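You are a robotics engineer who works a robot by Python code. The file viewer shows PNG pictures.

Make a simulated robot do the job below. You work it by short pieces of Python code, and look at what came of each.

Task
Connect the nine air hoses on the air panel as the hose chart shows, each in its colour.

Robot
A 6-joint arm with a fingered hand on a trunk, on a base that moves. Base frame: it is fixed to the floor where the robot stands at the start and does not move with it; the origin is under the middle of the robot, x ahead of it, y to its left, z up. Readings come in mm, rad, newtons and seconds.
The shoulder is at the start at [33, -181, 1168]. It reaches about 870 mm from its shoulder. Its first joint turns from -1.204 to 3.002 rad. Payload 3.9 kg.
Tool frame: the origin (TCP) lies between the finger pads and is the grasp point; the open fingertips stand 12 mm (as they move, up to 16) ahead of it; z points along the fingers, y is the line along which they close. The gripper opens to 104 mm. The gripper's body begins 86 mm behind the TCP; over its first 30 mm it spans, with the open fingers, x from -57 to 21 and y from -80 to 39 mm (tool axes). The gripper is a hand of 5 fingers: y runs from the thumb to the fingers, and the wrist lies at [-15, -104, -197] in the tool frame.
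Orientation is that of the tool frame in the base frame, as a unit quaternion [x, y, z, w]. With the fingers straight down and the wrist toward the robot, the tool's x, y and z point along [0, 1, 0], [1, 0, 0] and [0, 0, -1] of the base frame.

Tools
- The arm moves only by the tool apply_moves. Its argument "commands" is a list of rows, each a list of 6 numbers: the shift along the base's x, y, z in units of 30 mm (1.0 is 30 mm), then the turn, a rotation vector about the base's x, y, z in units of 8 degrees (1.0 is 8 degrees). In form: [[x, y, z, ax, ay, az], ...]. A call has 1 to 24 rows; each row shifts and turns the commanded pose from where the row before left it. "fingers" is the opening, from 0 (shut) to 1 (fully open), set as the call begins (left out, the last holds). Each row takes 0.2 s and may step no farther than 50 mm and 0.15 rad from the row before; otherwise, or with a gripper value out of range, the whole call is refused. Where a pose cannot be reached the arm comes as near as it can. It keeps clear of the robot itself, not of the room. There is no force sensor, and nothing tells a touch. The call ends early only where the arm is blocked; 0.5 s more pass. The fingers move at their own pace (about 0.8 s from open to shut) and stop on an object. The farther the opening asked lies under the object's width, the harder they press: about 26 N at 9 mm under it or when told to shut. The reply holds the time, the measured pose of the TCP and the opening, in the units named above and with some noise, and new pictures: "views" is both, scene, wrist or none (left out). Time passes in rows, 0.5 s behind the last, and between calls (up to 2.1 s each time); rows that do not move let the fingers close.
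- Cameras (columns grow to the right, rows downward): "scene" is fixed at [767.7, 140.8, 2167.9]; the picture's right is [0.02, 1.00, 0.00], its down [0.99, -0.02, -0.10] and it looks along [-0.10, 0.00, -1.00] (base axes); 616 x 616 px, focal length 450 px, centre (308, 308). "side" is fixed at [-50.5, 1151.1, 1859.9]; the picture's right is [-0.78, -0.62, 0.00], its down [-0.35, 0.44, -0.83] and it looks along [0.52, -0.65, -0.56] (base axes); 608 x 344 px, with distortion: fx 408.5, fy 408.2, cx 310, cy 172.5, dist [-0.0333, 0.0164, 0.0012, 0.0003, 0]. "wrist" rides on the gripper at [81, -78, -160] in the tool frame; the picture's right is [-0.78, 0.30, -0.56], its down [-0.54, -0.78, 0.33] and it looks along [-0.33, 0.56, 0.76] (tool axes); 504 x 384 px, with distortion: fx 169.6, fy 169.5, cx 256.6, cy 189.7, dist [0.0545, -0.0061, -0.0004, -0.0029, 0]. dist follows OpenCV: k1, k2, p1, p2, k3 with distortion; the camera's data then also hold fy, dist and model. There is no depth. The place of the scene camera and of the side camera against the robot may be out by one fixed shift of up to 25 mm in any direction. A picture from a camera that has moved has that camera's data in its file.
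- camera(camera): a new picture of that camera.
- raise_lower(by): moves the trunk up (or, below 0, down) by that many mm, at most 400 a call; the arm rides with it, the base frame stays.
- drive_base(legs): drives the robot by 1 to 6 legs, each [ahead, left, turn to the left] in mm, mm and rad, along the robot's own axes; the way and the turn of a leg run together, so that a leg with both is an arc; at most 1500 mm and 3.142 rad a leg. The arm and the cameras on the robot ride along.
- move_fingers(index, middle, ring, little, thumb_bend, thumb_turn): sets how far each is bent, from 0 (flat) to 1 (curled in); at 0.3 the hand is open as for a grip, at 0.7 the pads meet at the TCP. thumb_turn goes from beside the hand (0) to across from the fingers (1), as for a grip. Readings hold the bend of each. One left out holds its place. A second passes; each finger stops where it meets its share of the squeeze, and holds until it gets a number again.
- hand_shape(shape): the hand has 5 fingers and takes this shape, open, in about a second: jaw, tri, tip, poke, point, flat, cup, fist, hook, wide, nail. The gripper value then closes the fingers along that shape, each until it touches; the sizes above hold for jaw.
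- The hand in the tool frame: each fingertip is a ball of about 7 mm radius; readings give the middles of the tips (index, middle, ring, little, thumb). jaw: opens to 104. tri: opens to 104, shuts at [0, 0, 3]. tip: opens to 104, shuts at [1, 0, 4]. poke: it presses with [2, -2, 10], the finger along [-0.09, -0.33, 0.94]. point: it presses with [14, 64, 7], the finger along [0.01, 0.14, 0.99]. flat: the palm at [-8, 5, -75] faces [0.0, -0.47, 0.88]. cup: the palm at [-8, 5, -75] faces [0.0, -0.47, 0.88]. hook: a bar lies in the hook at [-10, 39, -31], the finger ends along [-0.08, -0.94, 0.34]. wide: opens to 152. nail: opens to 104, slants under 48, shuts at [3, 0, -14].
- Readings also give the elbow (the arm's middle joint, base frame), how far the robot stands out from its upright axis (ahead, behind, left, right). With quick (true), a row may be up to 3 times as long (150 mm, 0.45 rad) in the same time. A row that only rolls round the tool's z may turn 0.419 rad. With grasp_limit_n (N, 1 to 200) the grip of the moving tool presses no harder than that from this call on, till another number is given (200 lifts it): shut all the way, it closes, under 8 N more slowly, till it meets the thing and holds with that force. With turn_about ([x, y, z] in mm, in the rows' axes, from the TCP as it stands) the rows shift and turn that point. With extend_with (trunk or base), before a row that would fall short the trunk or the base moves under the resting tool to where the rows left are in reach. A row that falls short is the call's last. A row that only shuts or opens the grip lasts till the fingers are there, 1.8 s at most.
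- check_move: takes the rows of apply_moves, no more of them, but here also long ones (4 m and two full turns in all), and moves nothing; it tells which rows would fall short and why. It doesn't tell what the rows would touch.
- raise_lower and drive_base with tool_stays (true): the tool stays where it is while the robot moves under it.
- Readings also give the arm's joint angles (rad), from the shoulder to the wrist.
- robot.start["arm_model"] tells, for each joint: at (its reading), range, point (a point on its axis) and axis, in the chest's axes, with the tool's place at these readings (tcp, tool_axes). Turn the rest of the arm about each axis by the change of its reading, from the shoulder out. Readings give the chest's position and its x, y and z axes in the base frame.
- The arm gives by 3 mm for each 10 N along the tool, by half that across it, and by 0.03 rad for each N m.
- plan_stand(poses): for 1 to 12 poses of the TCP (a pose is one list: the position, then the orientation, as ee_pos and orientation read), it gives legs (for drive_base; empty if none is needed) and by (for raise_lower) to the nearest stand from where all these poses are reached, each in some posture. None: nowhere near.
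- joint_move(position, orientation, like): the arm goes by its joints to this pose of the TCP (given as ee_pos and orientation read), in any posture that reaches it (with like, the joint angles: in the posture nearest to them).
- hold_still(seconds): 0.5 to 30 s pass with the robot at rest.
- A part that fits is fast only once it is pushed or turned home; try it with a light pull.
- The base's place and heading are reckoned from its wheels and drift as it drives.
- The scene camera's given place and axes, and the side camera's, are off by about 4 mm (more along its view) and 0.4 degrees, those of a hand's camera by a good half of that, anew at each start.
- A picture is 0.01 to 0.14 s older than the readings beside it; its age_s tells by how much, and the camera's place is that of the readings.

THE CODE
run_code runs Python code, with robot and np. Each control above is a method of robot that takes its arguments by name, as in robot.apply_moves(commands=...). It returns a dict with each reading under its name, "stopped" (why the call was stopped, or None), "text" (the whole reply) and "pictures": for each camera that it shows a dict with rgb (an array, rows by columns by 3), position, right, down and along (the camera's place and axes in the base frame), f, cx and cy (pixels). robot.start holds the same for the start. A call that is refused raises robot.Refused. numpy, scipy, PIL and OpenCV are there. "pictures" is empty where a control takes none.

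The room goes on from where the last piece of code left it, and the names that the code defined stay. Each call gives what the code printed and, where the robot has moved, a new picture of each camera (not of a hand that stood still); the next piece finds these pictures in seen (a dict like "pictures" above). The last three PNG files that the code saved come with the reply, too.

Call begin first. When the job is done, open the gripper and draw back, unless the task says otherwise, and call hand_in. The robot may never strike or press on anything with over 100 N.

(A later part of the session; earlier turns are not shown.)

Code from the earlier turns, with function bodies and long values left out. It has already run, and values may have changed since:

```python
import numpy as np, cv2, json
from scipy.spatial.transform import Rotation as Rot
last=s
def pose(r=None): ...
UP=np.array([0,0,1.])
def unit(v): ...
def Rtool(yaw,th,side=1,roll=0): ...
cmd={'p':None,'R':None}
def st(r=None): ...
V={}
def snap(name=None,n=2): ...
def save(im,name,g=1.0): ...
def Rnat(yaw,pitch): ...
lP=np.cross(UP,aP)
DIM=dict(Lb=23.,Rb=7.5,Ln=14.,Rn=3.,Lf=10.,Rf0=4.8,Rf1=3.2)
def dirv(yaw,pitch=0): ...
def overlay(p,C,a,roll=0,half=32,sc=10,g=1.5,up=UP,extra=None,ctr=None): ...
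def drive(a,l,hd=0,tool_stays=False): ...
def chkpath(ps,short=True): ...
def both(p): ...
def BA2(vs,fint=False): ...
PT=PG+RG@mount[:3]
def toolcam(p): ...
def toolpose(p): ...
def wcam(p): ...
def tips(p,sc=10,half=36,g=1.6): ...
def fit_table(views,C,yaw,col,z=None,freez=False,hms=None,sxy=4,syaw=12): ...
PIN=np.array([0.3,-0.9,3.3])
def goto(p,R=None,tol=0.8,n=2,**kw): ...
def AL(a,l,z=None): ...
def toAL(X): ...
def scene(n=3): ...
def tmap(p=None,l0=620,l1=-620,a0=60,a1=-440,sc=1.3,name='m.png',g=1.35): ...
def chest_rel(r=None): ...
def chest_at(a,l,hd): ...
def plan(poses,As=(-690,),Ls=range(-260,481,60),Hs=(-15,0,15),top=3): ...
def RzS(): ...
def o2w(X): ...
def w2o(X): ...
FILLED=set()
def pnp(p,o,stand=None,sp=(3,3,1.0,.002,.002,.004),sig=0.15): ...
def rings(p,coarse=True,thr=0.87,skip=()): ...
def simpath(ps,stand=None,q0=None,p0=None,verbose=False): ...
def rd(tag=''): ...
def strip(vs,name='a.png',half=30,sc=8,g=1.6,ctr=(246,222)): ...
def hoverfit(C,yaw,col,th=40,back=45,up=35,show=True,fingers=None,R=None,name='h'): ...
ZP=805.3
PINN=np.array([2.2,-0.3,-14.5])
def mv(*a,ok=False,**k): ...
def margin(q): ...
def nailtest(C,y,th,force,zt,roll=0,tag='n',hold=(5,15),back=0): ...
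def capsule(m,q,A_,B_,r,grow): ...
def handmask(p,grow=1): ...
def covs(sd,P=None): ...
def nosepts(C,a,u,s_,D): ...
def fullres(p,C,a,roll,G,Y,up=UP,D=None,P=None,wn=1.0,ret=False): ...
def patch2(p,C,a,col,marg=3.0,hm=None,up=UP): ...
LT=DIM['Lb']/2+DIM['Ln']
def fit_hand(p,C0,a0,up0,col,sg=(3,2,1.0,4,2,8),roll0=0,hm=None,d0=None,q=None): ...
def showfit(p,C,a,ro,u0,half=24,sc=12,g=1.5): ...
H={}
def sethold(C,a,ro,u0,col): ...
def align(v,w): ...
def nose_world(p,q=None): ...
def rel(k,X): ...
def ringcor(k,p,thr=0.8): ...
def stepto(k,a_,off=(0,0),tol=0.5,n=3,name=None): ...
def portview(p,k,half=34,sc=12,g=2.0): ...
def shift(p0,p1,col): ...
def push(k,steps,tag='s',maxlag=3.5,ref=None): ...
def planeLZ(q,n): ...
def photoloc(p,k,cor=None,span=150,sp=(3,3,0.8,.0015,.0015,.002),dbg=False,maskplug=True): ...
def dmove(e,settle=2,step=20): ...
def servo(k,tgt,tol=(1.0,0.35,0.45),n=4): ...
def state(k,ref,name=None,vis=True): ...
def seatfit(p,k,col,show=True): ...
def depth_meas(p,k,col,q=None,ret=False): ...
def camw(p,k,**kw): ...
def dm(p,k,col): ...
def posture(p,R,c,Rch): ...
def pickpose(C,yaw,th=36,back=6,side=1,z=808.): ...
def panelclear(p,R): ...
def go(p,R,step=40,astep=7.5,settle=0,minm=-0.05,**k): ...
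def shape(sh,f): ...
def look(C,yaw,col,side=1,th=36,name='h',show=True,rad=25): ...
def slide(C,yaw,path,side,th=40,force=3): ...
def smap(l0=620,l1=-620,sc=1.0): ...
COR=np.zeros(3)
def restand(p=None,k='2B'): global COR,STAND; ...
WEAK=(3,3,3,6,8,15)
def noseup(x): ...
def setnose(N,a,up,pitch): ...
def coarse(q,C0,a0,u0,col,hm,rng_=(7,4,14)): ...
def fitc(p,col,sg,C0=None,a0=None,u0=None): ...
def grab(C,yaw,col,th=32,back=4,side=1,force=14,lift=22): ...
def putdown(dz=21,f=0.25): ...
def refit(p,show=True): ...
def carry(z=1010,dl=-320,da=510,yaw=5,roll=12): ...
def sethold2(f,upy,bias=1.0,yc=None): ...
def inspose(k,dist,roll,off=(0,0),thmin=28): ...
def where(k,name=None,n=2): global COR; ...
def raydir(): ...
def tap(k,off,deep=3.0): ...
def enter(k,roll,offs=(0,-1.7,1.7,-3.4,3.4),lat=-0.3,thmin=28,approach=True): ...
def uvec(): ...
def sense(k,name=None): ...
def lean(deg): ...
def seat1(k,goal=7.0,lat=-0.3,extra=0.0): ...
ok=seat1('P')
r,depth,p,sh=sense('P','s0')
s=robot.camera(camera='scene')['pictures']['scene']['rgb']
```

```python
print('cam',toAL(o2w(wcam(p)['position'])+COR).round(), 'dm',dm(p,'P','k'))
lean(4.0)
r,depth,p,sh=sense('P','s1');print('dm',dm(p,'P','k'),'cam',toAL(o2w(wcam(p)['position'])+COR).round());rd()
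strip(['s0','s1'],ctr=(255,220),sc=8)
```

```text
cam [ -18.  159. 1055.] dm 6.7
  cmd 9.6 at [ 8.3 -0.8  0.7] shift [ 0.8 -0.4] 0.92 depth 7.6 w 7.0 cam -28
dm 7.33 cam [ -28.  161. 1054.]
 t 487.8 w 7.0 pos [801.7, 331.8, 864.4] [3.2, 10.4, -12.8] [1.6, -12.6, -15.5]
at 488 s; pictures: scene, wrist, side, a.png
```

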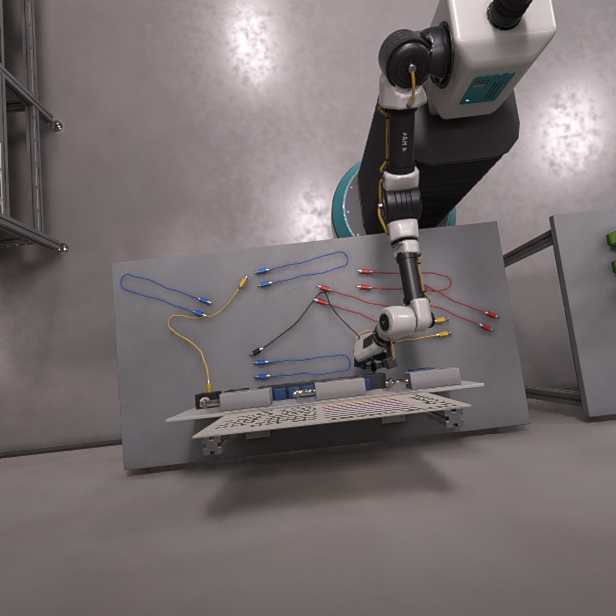

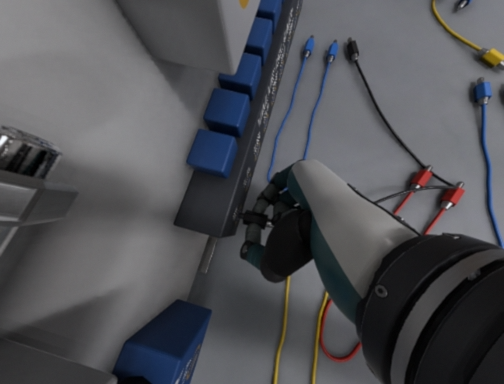

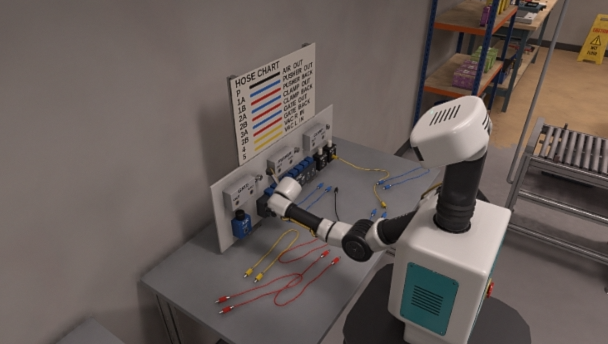

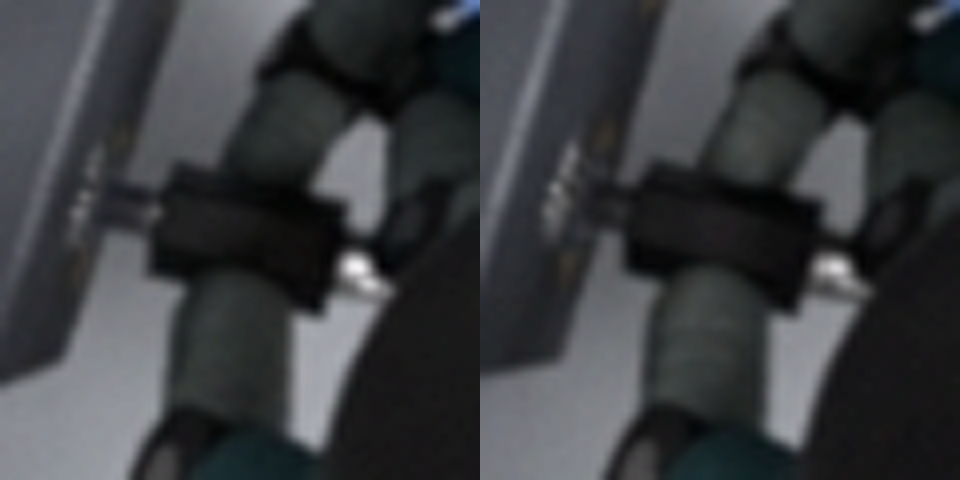

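```python
def pstep(k,da=2.3,comp=0.15,name=None,e=(0,0)):
    dmove((da,comp*da+e[0],comp*da+e[1]),settle=1);H['ca']+=da
    r,depth,p,sh=sense(k,name);d=dm(p,k,H['col']);print('     dm',d);return r,depth,d,sh
for i in range(4):
    r,depth,d,sh=pstep('P',name='s%d'%i)
    if d>13.2 or H['ca']-d>9: break
strip(['s%d'%j for j in range(i+1)],ctr=(252,218),sc=6);rd()
```

```text
cmd 11.9 at [ 9.  -1.   0.9] shift [ 1.  -0.4] 0.93 depth 8.2 w 7.1 cam -28
     dm 7.61
  cmd 14.2 at [10.8 -0.8  0.3] shift [ 1.2 -0.4] 0.93 depth 9.8 w 7.1 cam -25
     dm 8.81
  cmd 16.5 at [12.4 -1.1  0.6] shift [ 1.6 -0.2] 0.92 depth 10.9 w 7.3 cam -23
     dm 9.91
  cmd 18.8 at [15.8 -0.7  0.2] shift [2. 0.] 0.91 depth 13.8 w 7.4 cam -20
     dm 12.93
 t 491.6 w 7.4 pos [808.5, 332.8, 862.5] [2.2, 10.4, -13.5] [0.7, -11.4, -14.9]
at 492 s; pictures: scene, wrist, side, a.png
```

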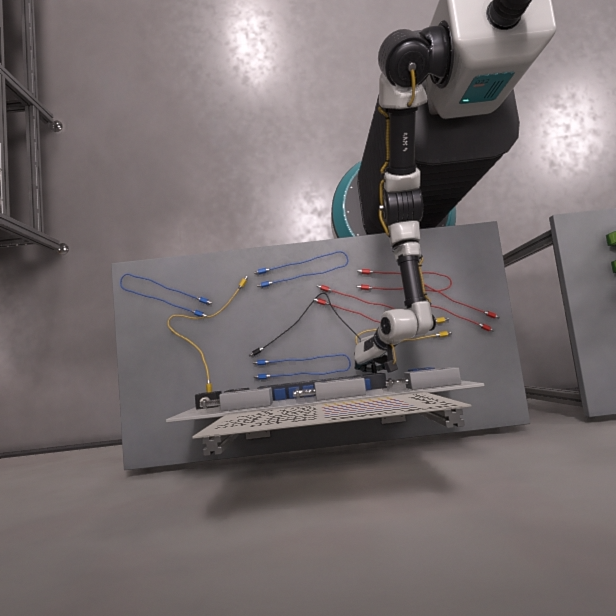

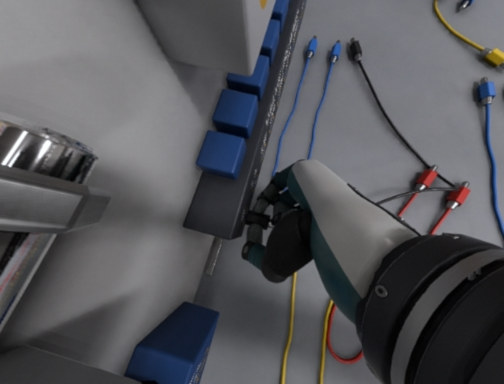

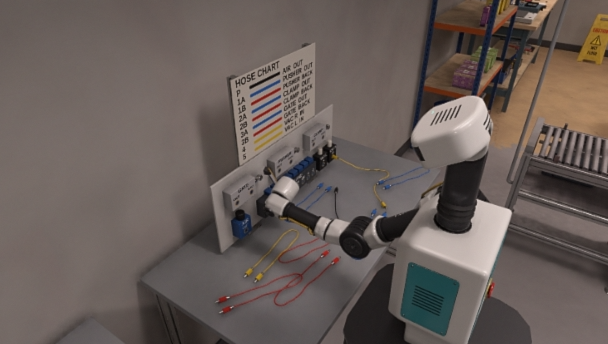

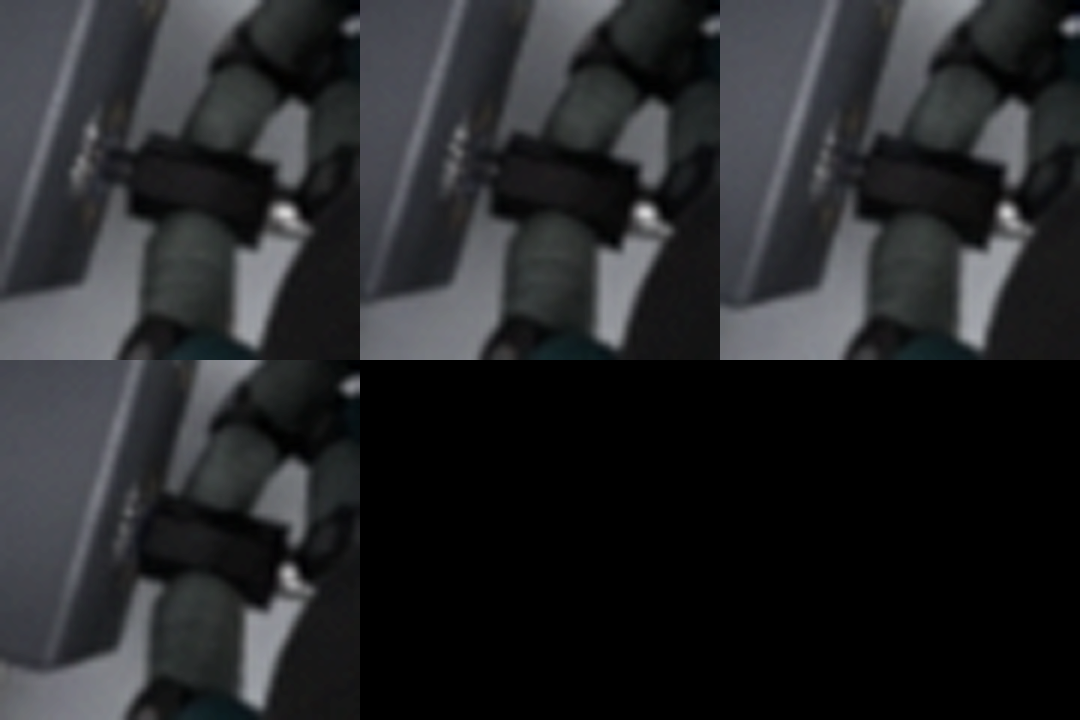

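```python
for i in range(2):
    r,depth,d,sh=pstep('P',da=1.6,name='s%d'%i)
strip(['s3','s0','s1'],ctr=(252,218),sc=6);rd()
```

```text
cmd 20.4 at [17.3 -0.7  0.3] shift [ 1.8 -0.2] 0.92 depth 15.6 w 7.4 cam -19
     dm 14.44
  cmd 22.0 at [17.8 -0.7  0. ] shift [2.2 0. ] 0.9 depth 15.6 w 7.4 cam -18
     dm 14.38
 t 493.5 w 7.4 pos [810.8, 332.4, 862.7] [2.2, 10.4, -13.5] [0.4, -12.3, -16.1]
at 494 s; pictures: scene, wrist, side, a.png
```

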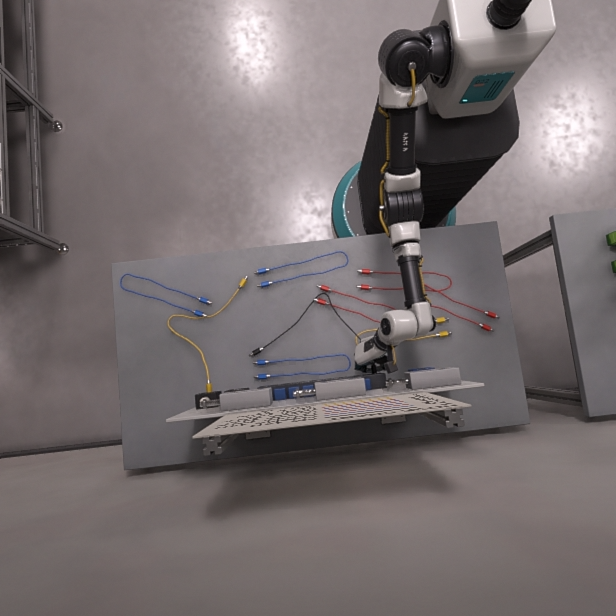

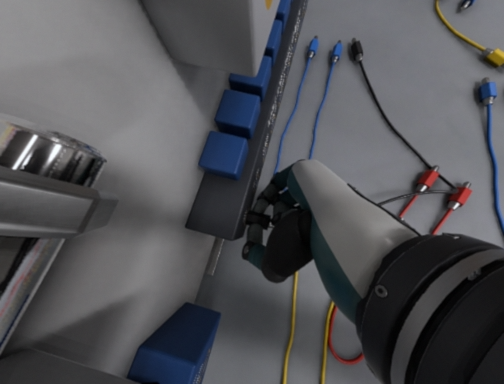

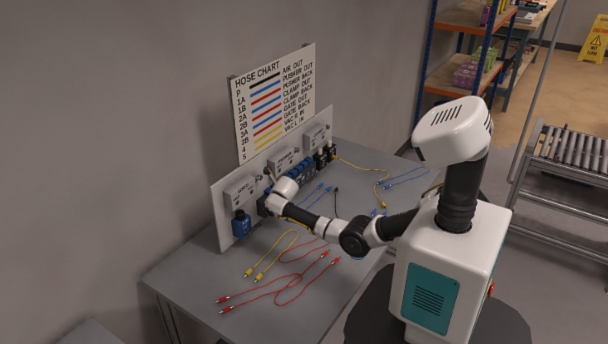

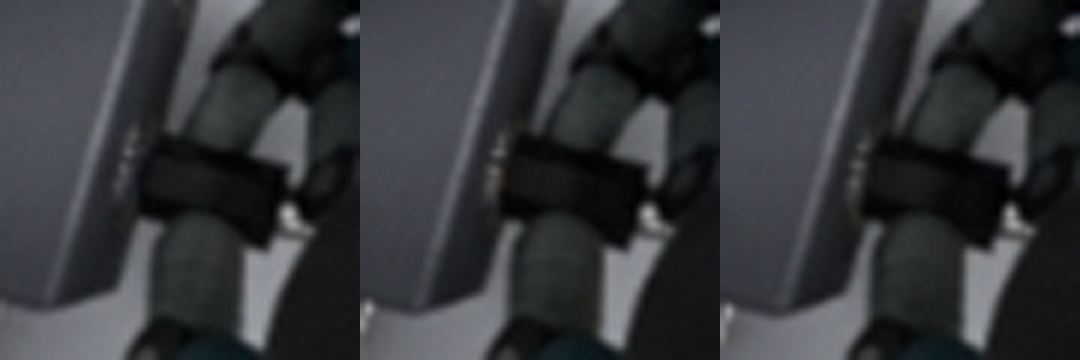

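```python
def release(k,un=4.0,back=True):
    dmove((-un,-0.15*un,-0.1*un),settle=1);mv(fingers=0.22,settle=4,quiet=True);p=snap('r0');print('open dm',dm(p,k,H['col']))
    if back:
        dmove((-20,0,6),settle=1);p=snap('r1');print('dm',dm(p,k,H['col']));dmove((-30,0,25),settle=1);p=snap('r2',3);print('dm',dm(p,k,H['col']))
    FILLED.add(k)
release('P');strip(['r0','r1','r2'],ctr=(230,225),sc=5)
```

```text
open dm 14.41
dm 13.43
dm 13.15
at 499 s; pictures: scene, wrist, side, a.png
```

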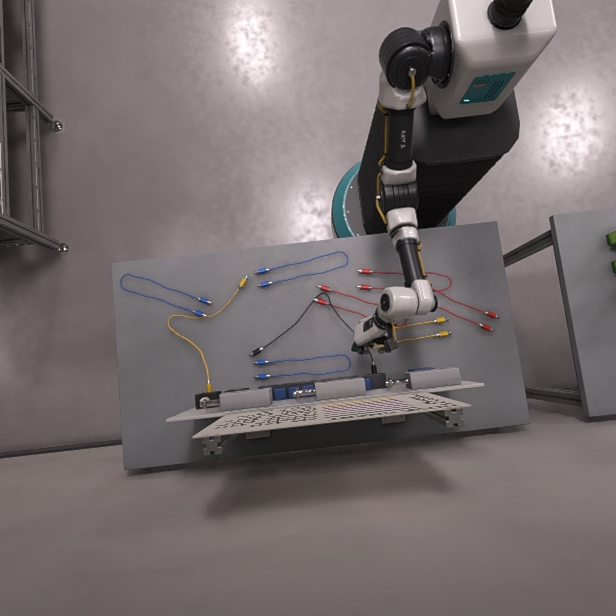

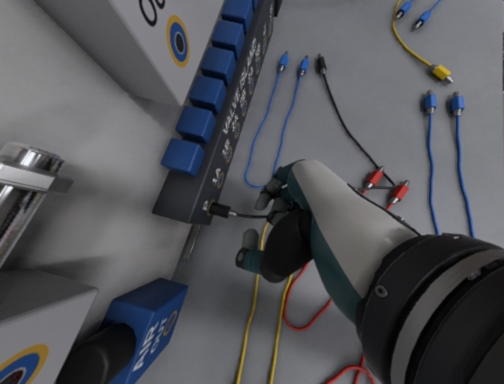

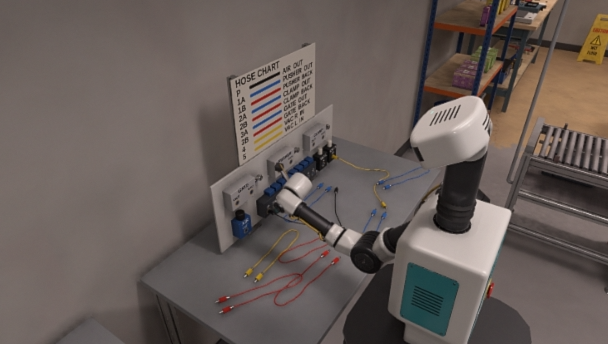

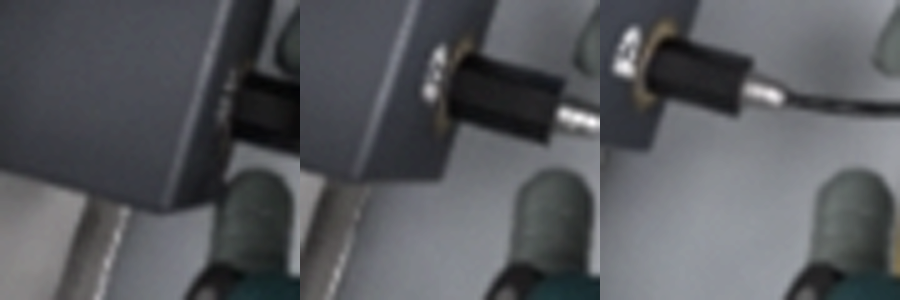

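```python
dmove((-40,0,70),settle=0,step=30)
print(PIN,PINN,PT,LT,DIM,ZP,WEAK)
```

```text
[ 0.3 -0.9  3.3] [  2.2  -0.3 -14.5] [  80.32  -75.93 -157.34] 25.95 {'Lb': 23.9, 'Rb': 7.6, 'Ln': 14, 'Rn': 3.2, 'Lf': 10.0, 'Rf0': 4.8, 'Rf1': 3.2, 'Rc': 2.4} 805.3 (3, 3, 3, 6, 8, 15)
at 500 s; pictures: scene, wrist, side
```

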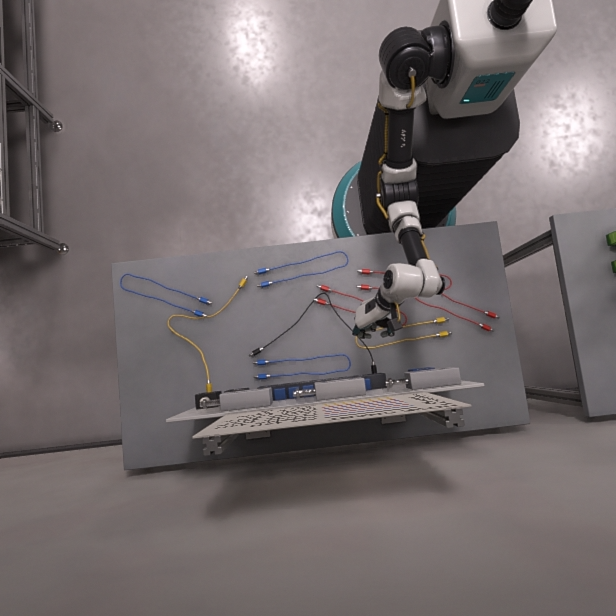

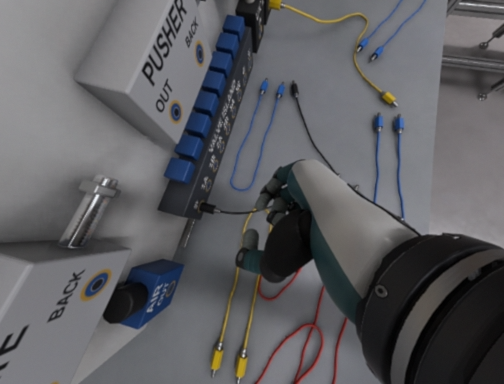

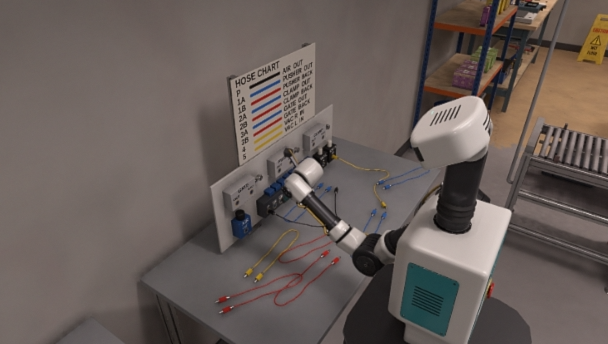

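```python
def slideposes(a,l,yaw,path,side=-1,th=40):
    ps=[]
    for a_,l_,y_ in [(a,l,yaw)]+list(path):
        R=Rtool(y_,th,side);G=AL(a_,l_);G[2]=811;ps.append((G-R@PIN,R))
    return ps
ps=slideposes(-105,-185,-55,[(-140,-150,-25),(-150,-120,15)])
print([round(panelclear(*x)) for x in ps])
pk=[pickpose(AL(-150,-120),y,32,4) for y in (-15,10)]
print(plan(ps+pk,As=(-680,-720,-760),Ls=range(-100,481,60),Hs=(0,),top=6))
print(plan(ps,As=(-680,-720,-760),Ls=range(-100,481,60),Hs=(0,),top=6))
pk=[pickpose(AL(-105,-185),-55,32,4)]
print('direct',panelclear(*pk[0]),plan(pk,As=(-680,-720,-760),Ls=range(-100,481,60),Hs=(-30,-15,0,15),top=6))
smap()
```

```text
[62, 106, 136]
[(np.float64(1.24), np.float64(1.43), -720, 260, 0), (np.float64(1.24), np.float64(1.35), -680, 260, 0), (np.float64(1.17), np.float64(1.21), -680, 320, 0), (np.float64(0.77), np.float64(0.85), -720, 200, 0), (np.float64(0.72), np.float64(0.79), -760, 200, 0), (np.float64(0.42), np.float64(0.5), -680, 200, 0)]
[(np.float64(1.24), np.float64(2.11), -680, 260, 0), (np.float64(1.24), np.float64(1.43), -720, 260, 0), (np.float64(1.22), np.float64(2.31), -680, 200, 0), (np.float64(1.22), np.float64(2.25), -720, 200, 0), (np.float64(1.22), np.float64(1.31), -760, 200, 0), (np.float64(1.2), np.float64(1.85), -760, 140, 0)]
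direct 17.153453432420065 [(np.float64(-0.31), np.float64(-0.09), -680, 200, 15), (np.float64(-1.27), np.float64(-1.06), -680, 260, 15), (np.float64(-1.3), np.float64(-1.05), -680, 140, 15), (np.float64(-1.45), np.float64(-1.26), -680, 320, 15), (np.float64(-1.49), np.float64(-1.23), -680, 80, 15), (np.float64(-1.56), np.float64(-1.48), -680, 200, 0)]
at 500 s; pictures: m.png
```

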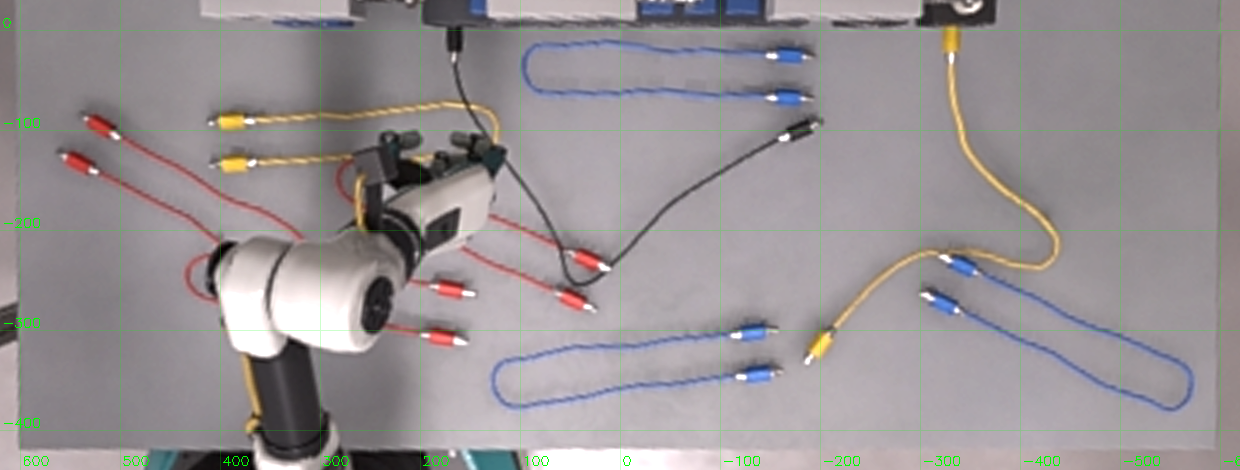

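```python
carry();drive(-700,260);restand()
shape('tip',0.28)
go(AL(-170,-120,950),Rtool(-20,20,-1+2) if False else Rnat(10,20))
st()
R=Rtool(-65,40,-1);print(simpath([(w2o(AL(-110,-170,920)),R)]))
```

```text
base a,l,hd [-704.3  260.8   -0.7]
stand [-3.5896 -0.1385  0.0054] px 13591 rms 0.56 dz 0.5
t 510.5 pos [669.7, 42.9, 948.9] w 27.2 q [0.103, 0.672, 0.0, 1.906, 0.583, -0.923, 0.15] base [100.9, 372.8, 0.079] trunk [-372.0, 85.0]
([2.07], array([ 0.43,  0.3 ,  0.  ,  1.5 , -0.02, -1.04, -0.58]))
at 511 s; pictures: scene, wrist, side
```

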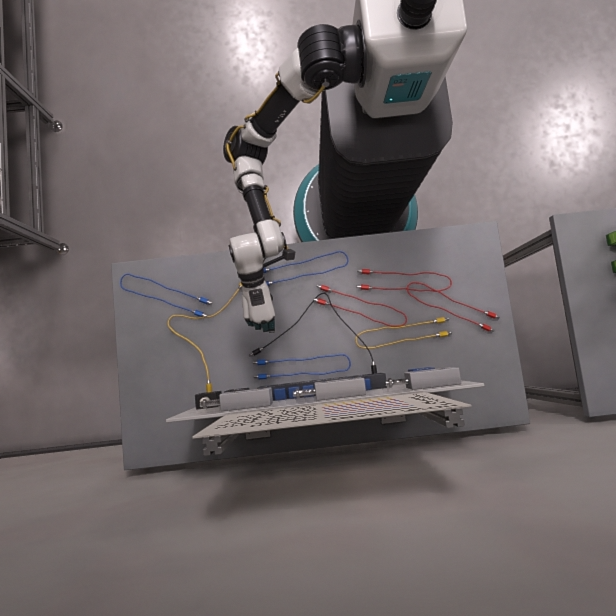

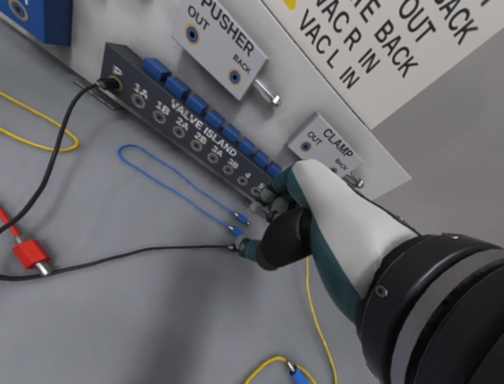

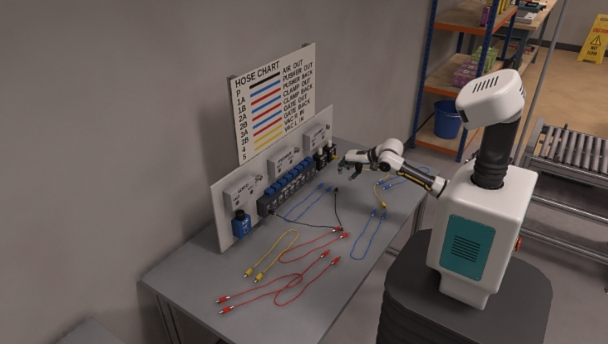

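```python
go(w2o(AL(-115,-170,920)),Rtool(-65,40,-1))
C,y=look(w2o(AL(-100,-178,ZP)),-65,'k',side=-1,th=40)
if abs(y+65)<20:
    slide(C,y,[(-135,-155,-30),(-140,-115,15)],-1)
smap(300,-400,1.2)
```

```text
plug [-100.8 -182.6  805.3] yaw -61.8 -61.5 e 1.5 62
slide widths 7.2 8.6
at 527 s; pictures: scene, wrist, side, h.png, m.png
```

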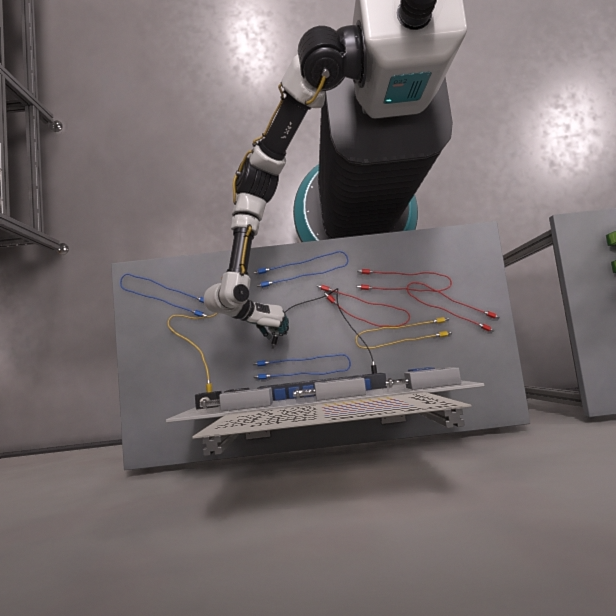

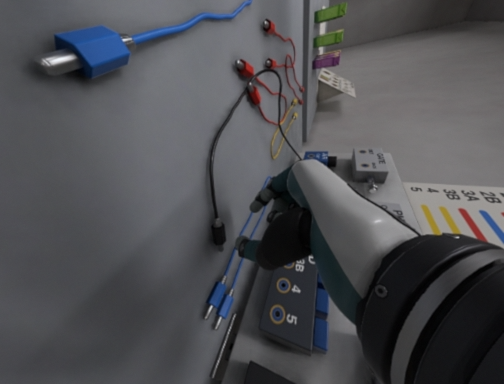

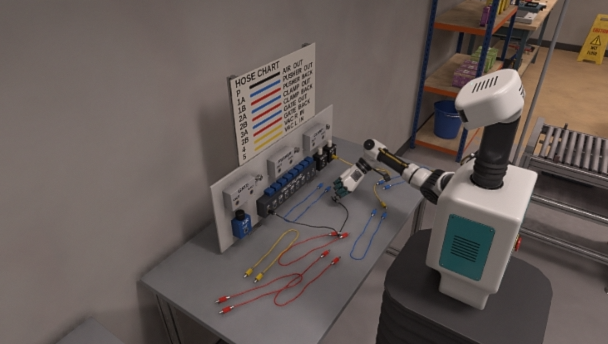

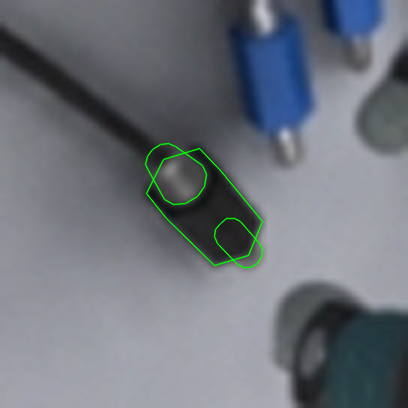

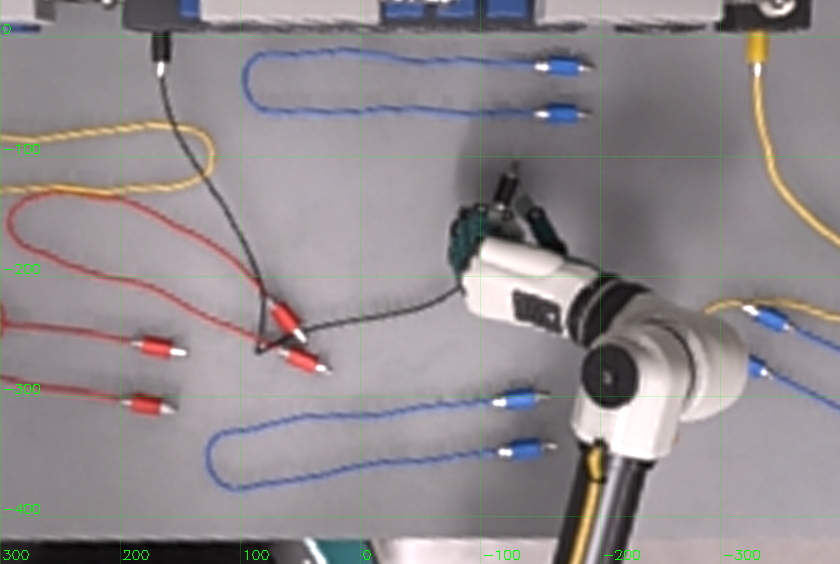

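```python
def unslide(a,l,yaw,dz=75):
    """from the reverse pinch round to the nail pose over the plug"""
    go(cmd['p']+UP*dz,cmd['R']);P=w2o(AL(a-60,l,930));go(P,Rtool(90,15,1));go(P,Rtool(45,25,1));go(P,Rtool(yaw,32,1))
def pickup(a,l,yaw,col,rad=25):
    shape('nail',0.25);C,y=look(w2o(AL(a,l,ZP)),yaw,col,th=32,rad=rad);grab(C,y,col)
unslide(-128,-121,-15);pickup(-128,-121,-15,'k')
```

```text
plug [-127.4 -123.1  805.3] yaw -13.8 -14.4 e 1.64 45
touch z 808.5 back 11.0 lateral 1.2 yaw -24.3
touch z 807.5 back 15.9 lateral 2.7 yaw -19.8
SHORT: row 1 (row 1: joint 3 at its end (1 is at the shoulder); short by 4.0 mm and 0.087 rad)
Traceback (most recent call last):
  File "code96", line 5, in pickup
    shape('nail',0.25);C,y=look(w2o(AL(a,l,ZP)),yaw,col,th=32,rad=rad);grab(C,y,col)
                                                                       ~~~~^^^^^^^^^
  File "code80", line 20, in grab
    goto(P+UP*8,R,n=2)
    ~~~~^^^^^^^^^^^^^^
  File "code35", line 6, in goto
    r=mv(p,R,settle=1,quiet=True,**kw)
  File "code52", line 5, in mv
    if bad(r) and not ok: raise RuntimeError('move fell short or was stopped')
                          ^^^^^^^^^^^^^^^^^^^^^^^^^^^^^^^^^^^^^^^^^^^^^^^^^^^^
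RuntimeError: move fell short or was stopped
at 554 s; pictures: scene, wrist, side, h.png
```

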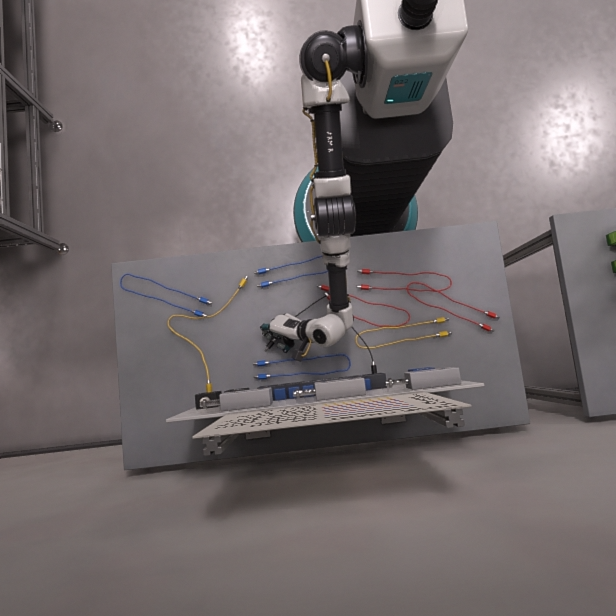

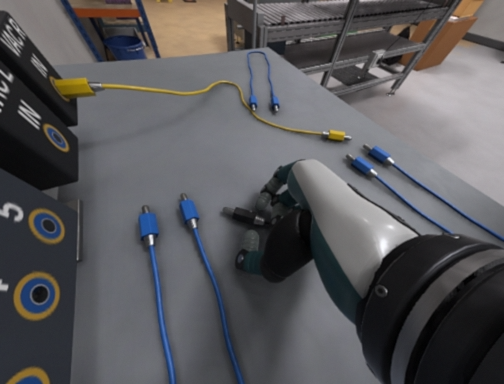

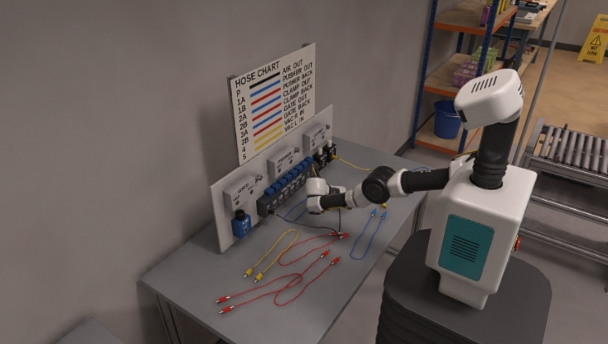

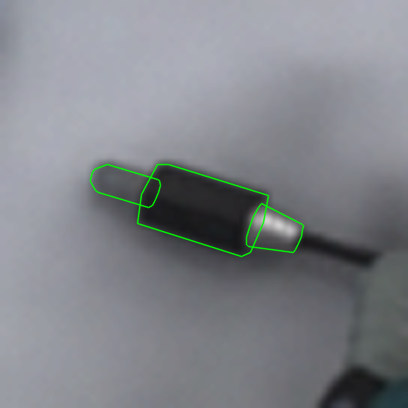

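```python
st();snap('n0')
mv(cmd['p']+UP*25,quiet=True);snap('n1')
strip(['g0','n0','n1'],ctr=(245,215),half=45,sc=4,name='a.png');smap(300,-400,1.2)
```

```text
t 553.7 pos [719.2, 38.8, 801.5] w 26.4 q [0.99, 0.005, 0.0, 0.051, -0.848, -1.321, 2.902] base [100.9, 372.8, 0.079] trunk [-372.0, 85.0]
at 555 s; pictures: scene, wrist, side, a.png, m.png
```

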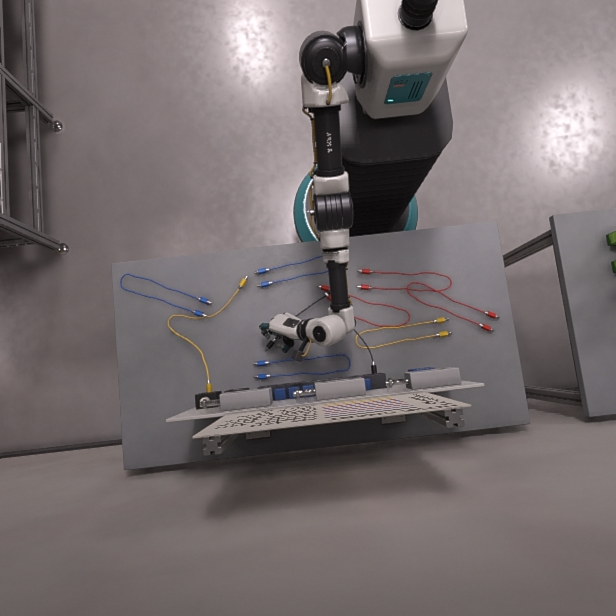

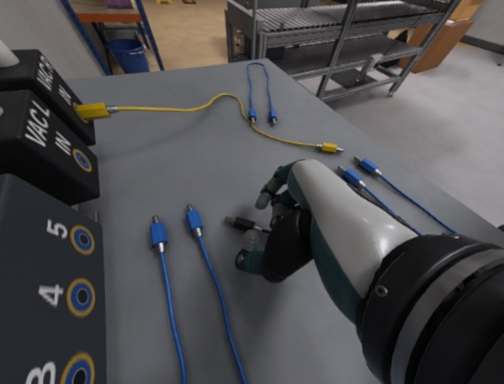

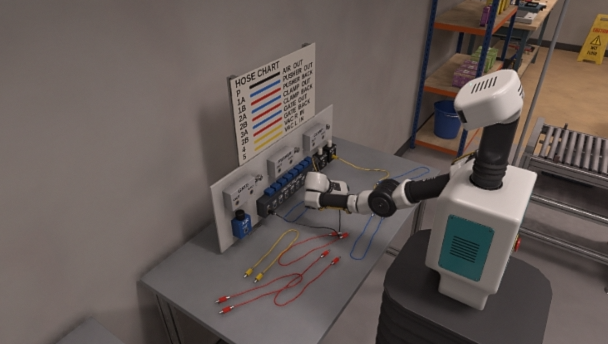

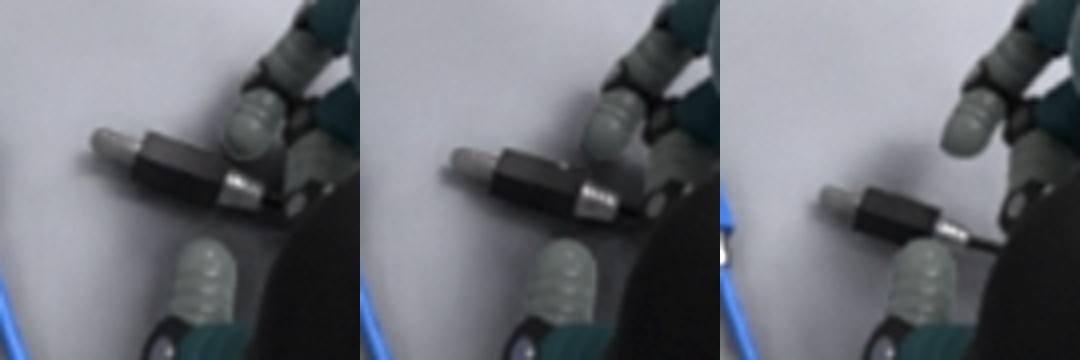

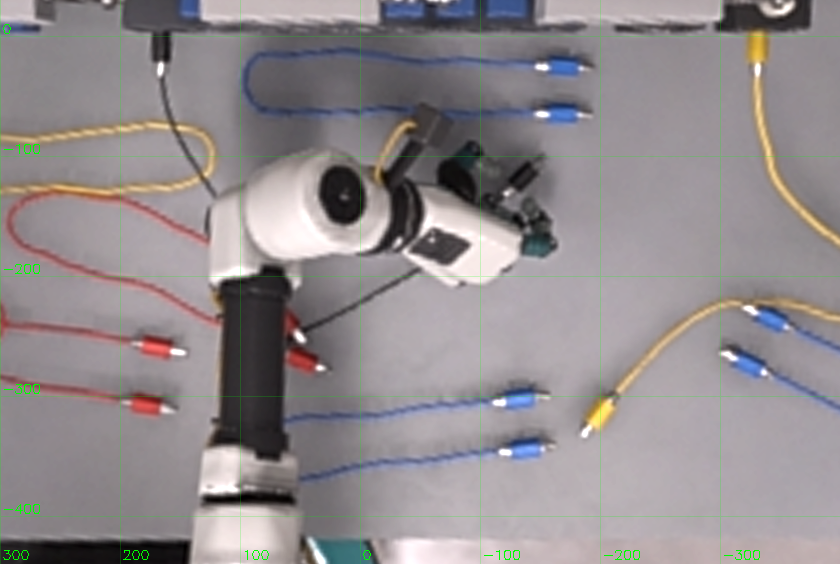

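```python
for y in (-35,-42,-50):
    pk=[pickpose(AL(-117,-135),y,32,4)]
    print(y,round(panelclear(*pk[0])),[tuple(np.round(x,2)) for x in plan(pk,As=(-678,),Ls=range(140,400,30),Hs=(0,8,16),top=5)])
print(last['text'])
```

```text
-35 56 [(np.float64(1.15), np.float64(1.25), np.float64(-678.0), np.float64(320.0), np.float64(8.0)), (np.float64(1.11), np.float64(1.2), np.float64(-678.0), np.float64(290.0), np.float64(8.0)), (np.float64(1.07), np.float64(1.15), np.float64(-678.0), np.float64(260.0), np.float64(8.0)), (np.float64(1.01), np.float64(1.21), np.float64(-678.0), np.float64(380.0), np.float64(16.0)), (np.float64(1.0), np.float64(1.09), np.float64(-678.0), np.float64(230.0), np.float64(8.0))]
-42 48 [(np.float64(0.75), np.float64(0.84), np.float64(-678.0), np.float64(290.0), np.float64(8.0)), (np.float64(0.74), np.float64(0.94), np.float64(-678.0), np.float64(380.0), np.float64(16.0)), (np.float64(0.71), np.float64(0.81), np.float64(-678.0), np.float64(320.0), np.float64(8.0)), (np.float64(0.7), np.float64(0.89), np.float64(-678.0), np.float64(350.0), np.float64(16.0)), (np.float64(0.7), np.float64(0.78), np.float64(-678.0), np.float64(260.0), np.float64(8.0))]
-50 39 [(np.float64(0.36), np.float64(0.55), np.float64(-678.0), np.float64(350.0), np.float64(16.0)), (np.float64(0.32), np.float64(0.5), np.float64(-678.0), np.float64(320.0), np.float64(16.0)), (np.float64(0.27), np.float64(0.44), np.float64(-678.0), np.float64(290.0), np.float64(16.0)), (np.float64(0.22), np.float64(0.38), np.float64(-678.0), np.float64(260.0), np.float64(16.0)), (np.float64(0.22), np.float64(0.3), np.float64(-678.0), np.float64(260.0), np.float64(8.0))]
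time_s: 554.6
ee_pos: [720.3, 38.2, 827.8]
orientation: [0.902, -0.332, 0.26, 0.097]
width: 26.4
shape: fingers
bend: [0.71, 1.0, 1.0, 0.99, 0.5, 1.0]
fingertips: [[2.0, 20.8, -13.0], [-9.3, -6.6, -57.1], [-24.6, -8.3, -61.8], [-37.1, -8.5, -65.7], [1.7, -20.4, -15.4]]
joint angles: [0.852, 0.003, 0.0, 0.428, -0.817, -1.484, 2.726]
elbow: [401.6, 212.8, 1066.7]
joints allow a turn about the tool's z of: [0.175, -4.887]
trunk travel left (down, up): [-372.0, 85.0]
robot x, y, heading: [100.9, 372.8, 0.079]
stands out: [621.0, 309.0, 292.0, 421.0]
chest position: [83.7, 366.3, 1268.3]
chest axes: [[0.996, 0.086, -0.0224], [-0.0859, 0.9963, 0.0021], [0.0225, -0.0002, 0.9997]]
at 555 s; pictures: none, as the robot has not moved
```

```python
go(w2o(AL(-190,-100,950)),Rtool(-20,32,1));drive(-688,295,8);restand();st()
C,y=look(w2o(AL(-117,-135,ZP)),-40,'k',th=32)
print(simpath([pickpose(C,y,32,4)]))
```

```text
base a,l,hd [-687.3  292.8    8.2]
stand [-3.5581  1.6483  0.0069] px 23362 rms 0.88 dz 1.1
t 557.8 pos [701.4, 181.4, 951.3] w 26.4 q [0.443, -0.035, 0.0, 1.557, -0.859, -1.721, 1.957] base [114.8, 406.2, 0.235] trunk [-372.0, 85.0]
plug [-115.9 -136.   805.3] yaw -47.0 -40.3 e 2.79 84
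([0.67], array([ 0.68,  0.21,  0.  ,  0.58, -0.64, -1.46,  2.7 ]))
at 560 s; pictures: scene, wrist, side, h.png
```

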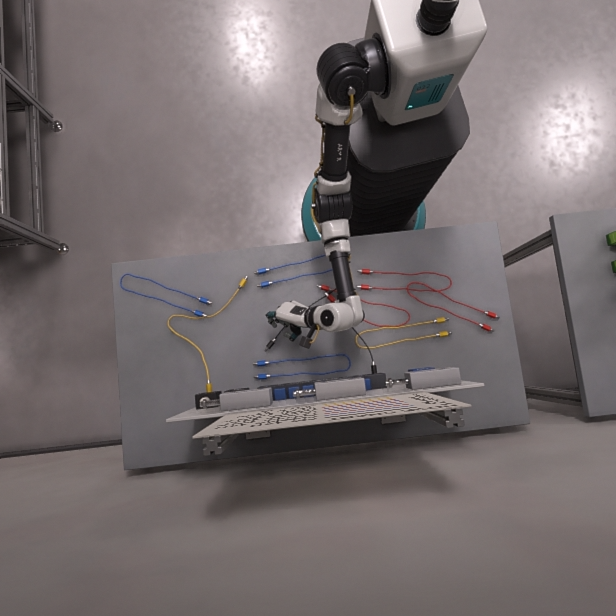

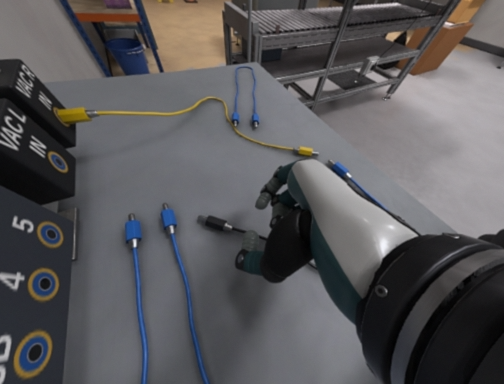

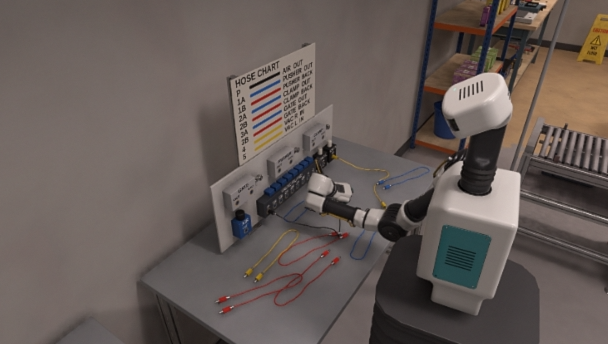

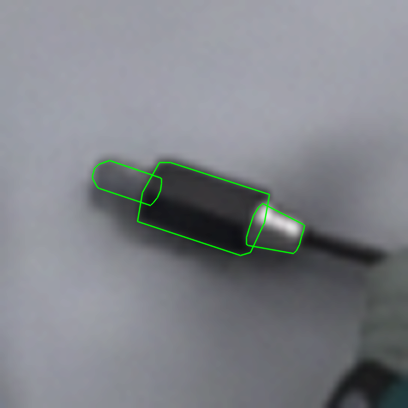

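```python
P,R=pickpose(C,y,32,4)
go(P+UP*26,R,settle=1);snap('d0');goto(P+UP*12,R,n=2);snap('d1');mv(P+UP*6,settle=1,quiet=True);snap('d2');mv(P+UP*1,settle=1,quiet=True);snap('d3')
ims=[]
for v in ['d0','d1','d2','d3']:
    w=wcam(V[v]);ims.append(overlay(w,C,dirv(y),0,half=40,sc=4,g=1.6))
save(np.hstack(ims),'a.png')
```

```text
at 565 s; pictures: scene, wrist, side, a.png
```

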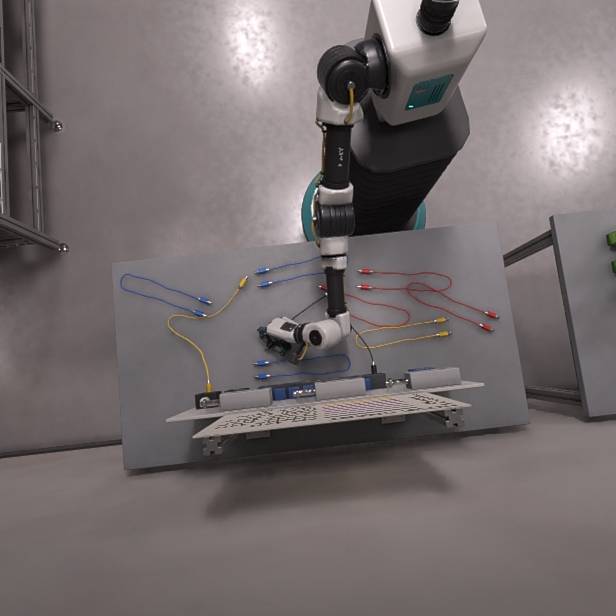

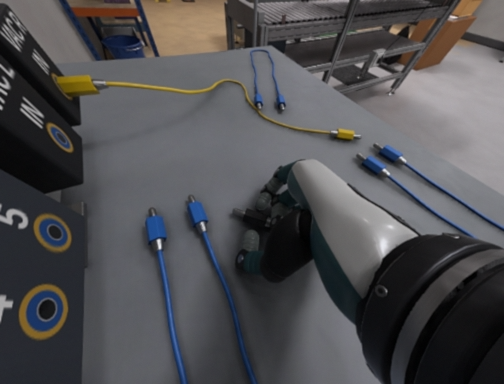

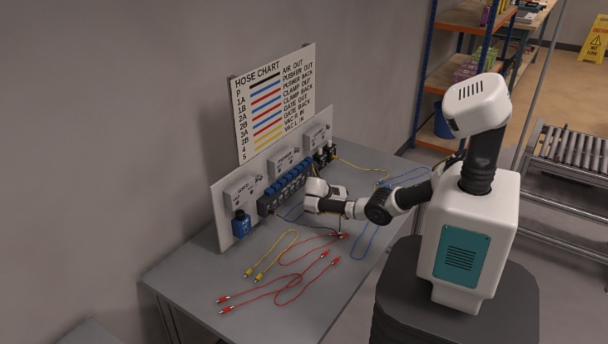

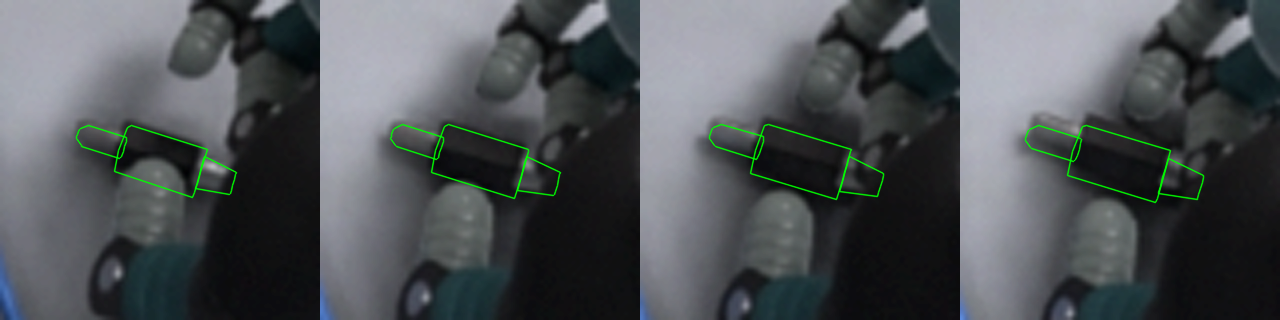

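```python
def close_on(C,yaw,col,P,th=32,side=1,force=14,lift=22):
    mv(P+UP*-1.5,settle=1,quiet=True)
    g0=snap('g0');t,Rm=toolpose(g0);tz=(t+Rm@PINN)[2];H.clear();H.update(col=col,th=th,C0=Rm.T@(C-t),a0=Rm.T@dirv(yaw),u=Rm.T@UP,side=side)
    f=fitc(g0,col,(4,3,0.05,8,0.3,4));bk=(f[0]-PINN)@f[1];lat=(f[0]-PINN)@np.cross(H['u'],f[1]);dy=np.degrees(np.arcsin(-f[1][1]))
    print('touch z',round(tz,1),'back',round(bk,1),'lateral',round(lat,1),'yaw',round(dy,1))
    if bk>9 or bk<-2 or abs(lat)>6: strip(['g0'],ctr=(250,220),sc=6);raise RuntimeError('plug is off')
    H.update(C0=f[0],a0=unit(f[1]-H['u']*(f[1]@H['u'])))
    mv(fingers=0,settle=6,quiet=True,grasp_limit_n=5);w1=last['width'];snap('g1')
    mv(cmd['p']+UP*lift,step=8,settle=1,quiet=True);w2=last['width'];mv(fingers=0,settle=4,quiet=True,grasp_limit_n=force);g2=snap('g2',3)
    print('widths',w1,w2,last['width'])
    if last['width']<4: strip(['g0','g1','g2'],ctr=(250,220),sc=6);raise RuntimeError('empty')
    f0=fit_hand(g0,H['C0'],H['a0'],H['u'],col,sg=WEAK,d0=np.zeros(6));f2=fitc(g2,col,WEAK)
    print('  open',f0[3],round(f0[4]),'held',f2[3],round(f2[4]),'nose up',round(noseup(f0[3]),1),round(noseup(f2[3]),1))
    H['f0'],H['f2']=f0,f2
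    setnose(f2[0]+f2[1]*LT,f2[1],noseup(f2[3])-noseup(f0[3]),f2[3][4]-f0[3][4])
    save(np.hstack([showfit(g0,*f0[:3],H['u'],sc=7,g=2 if col=='k' else 1.5),showfit(g2,*f2[:3],H['u'],sc=7,g=2 if col=='k' else 1.5)]),'a.png')
close_on(C,y,'k',P)
```

```text
touch z 808.1 back 3.7 lateral -2.0 yaw 0.6
widths 11.3 11.8 9.9
  open [0.23 0.38 0.73 1.91 4.36 9.23] 94 held [-0.02  1.34  2.62  0.06  9.94 -3.03] 139 nose up 2.7 7.1
  hold: nose [28.35  1.27  0.24] up 4.4 pitch 5.6 yaw -2.0 lever 30.0
at 570 s; pictures: scene, wrist, side, a.png
```

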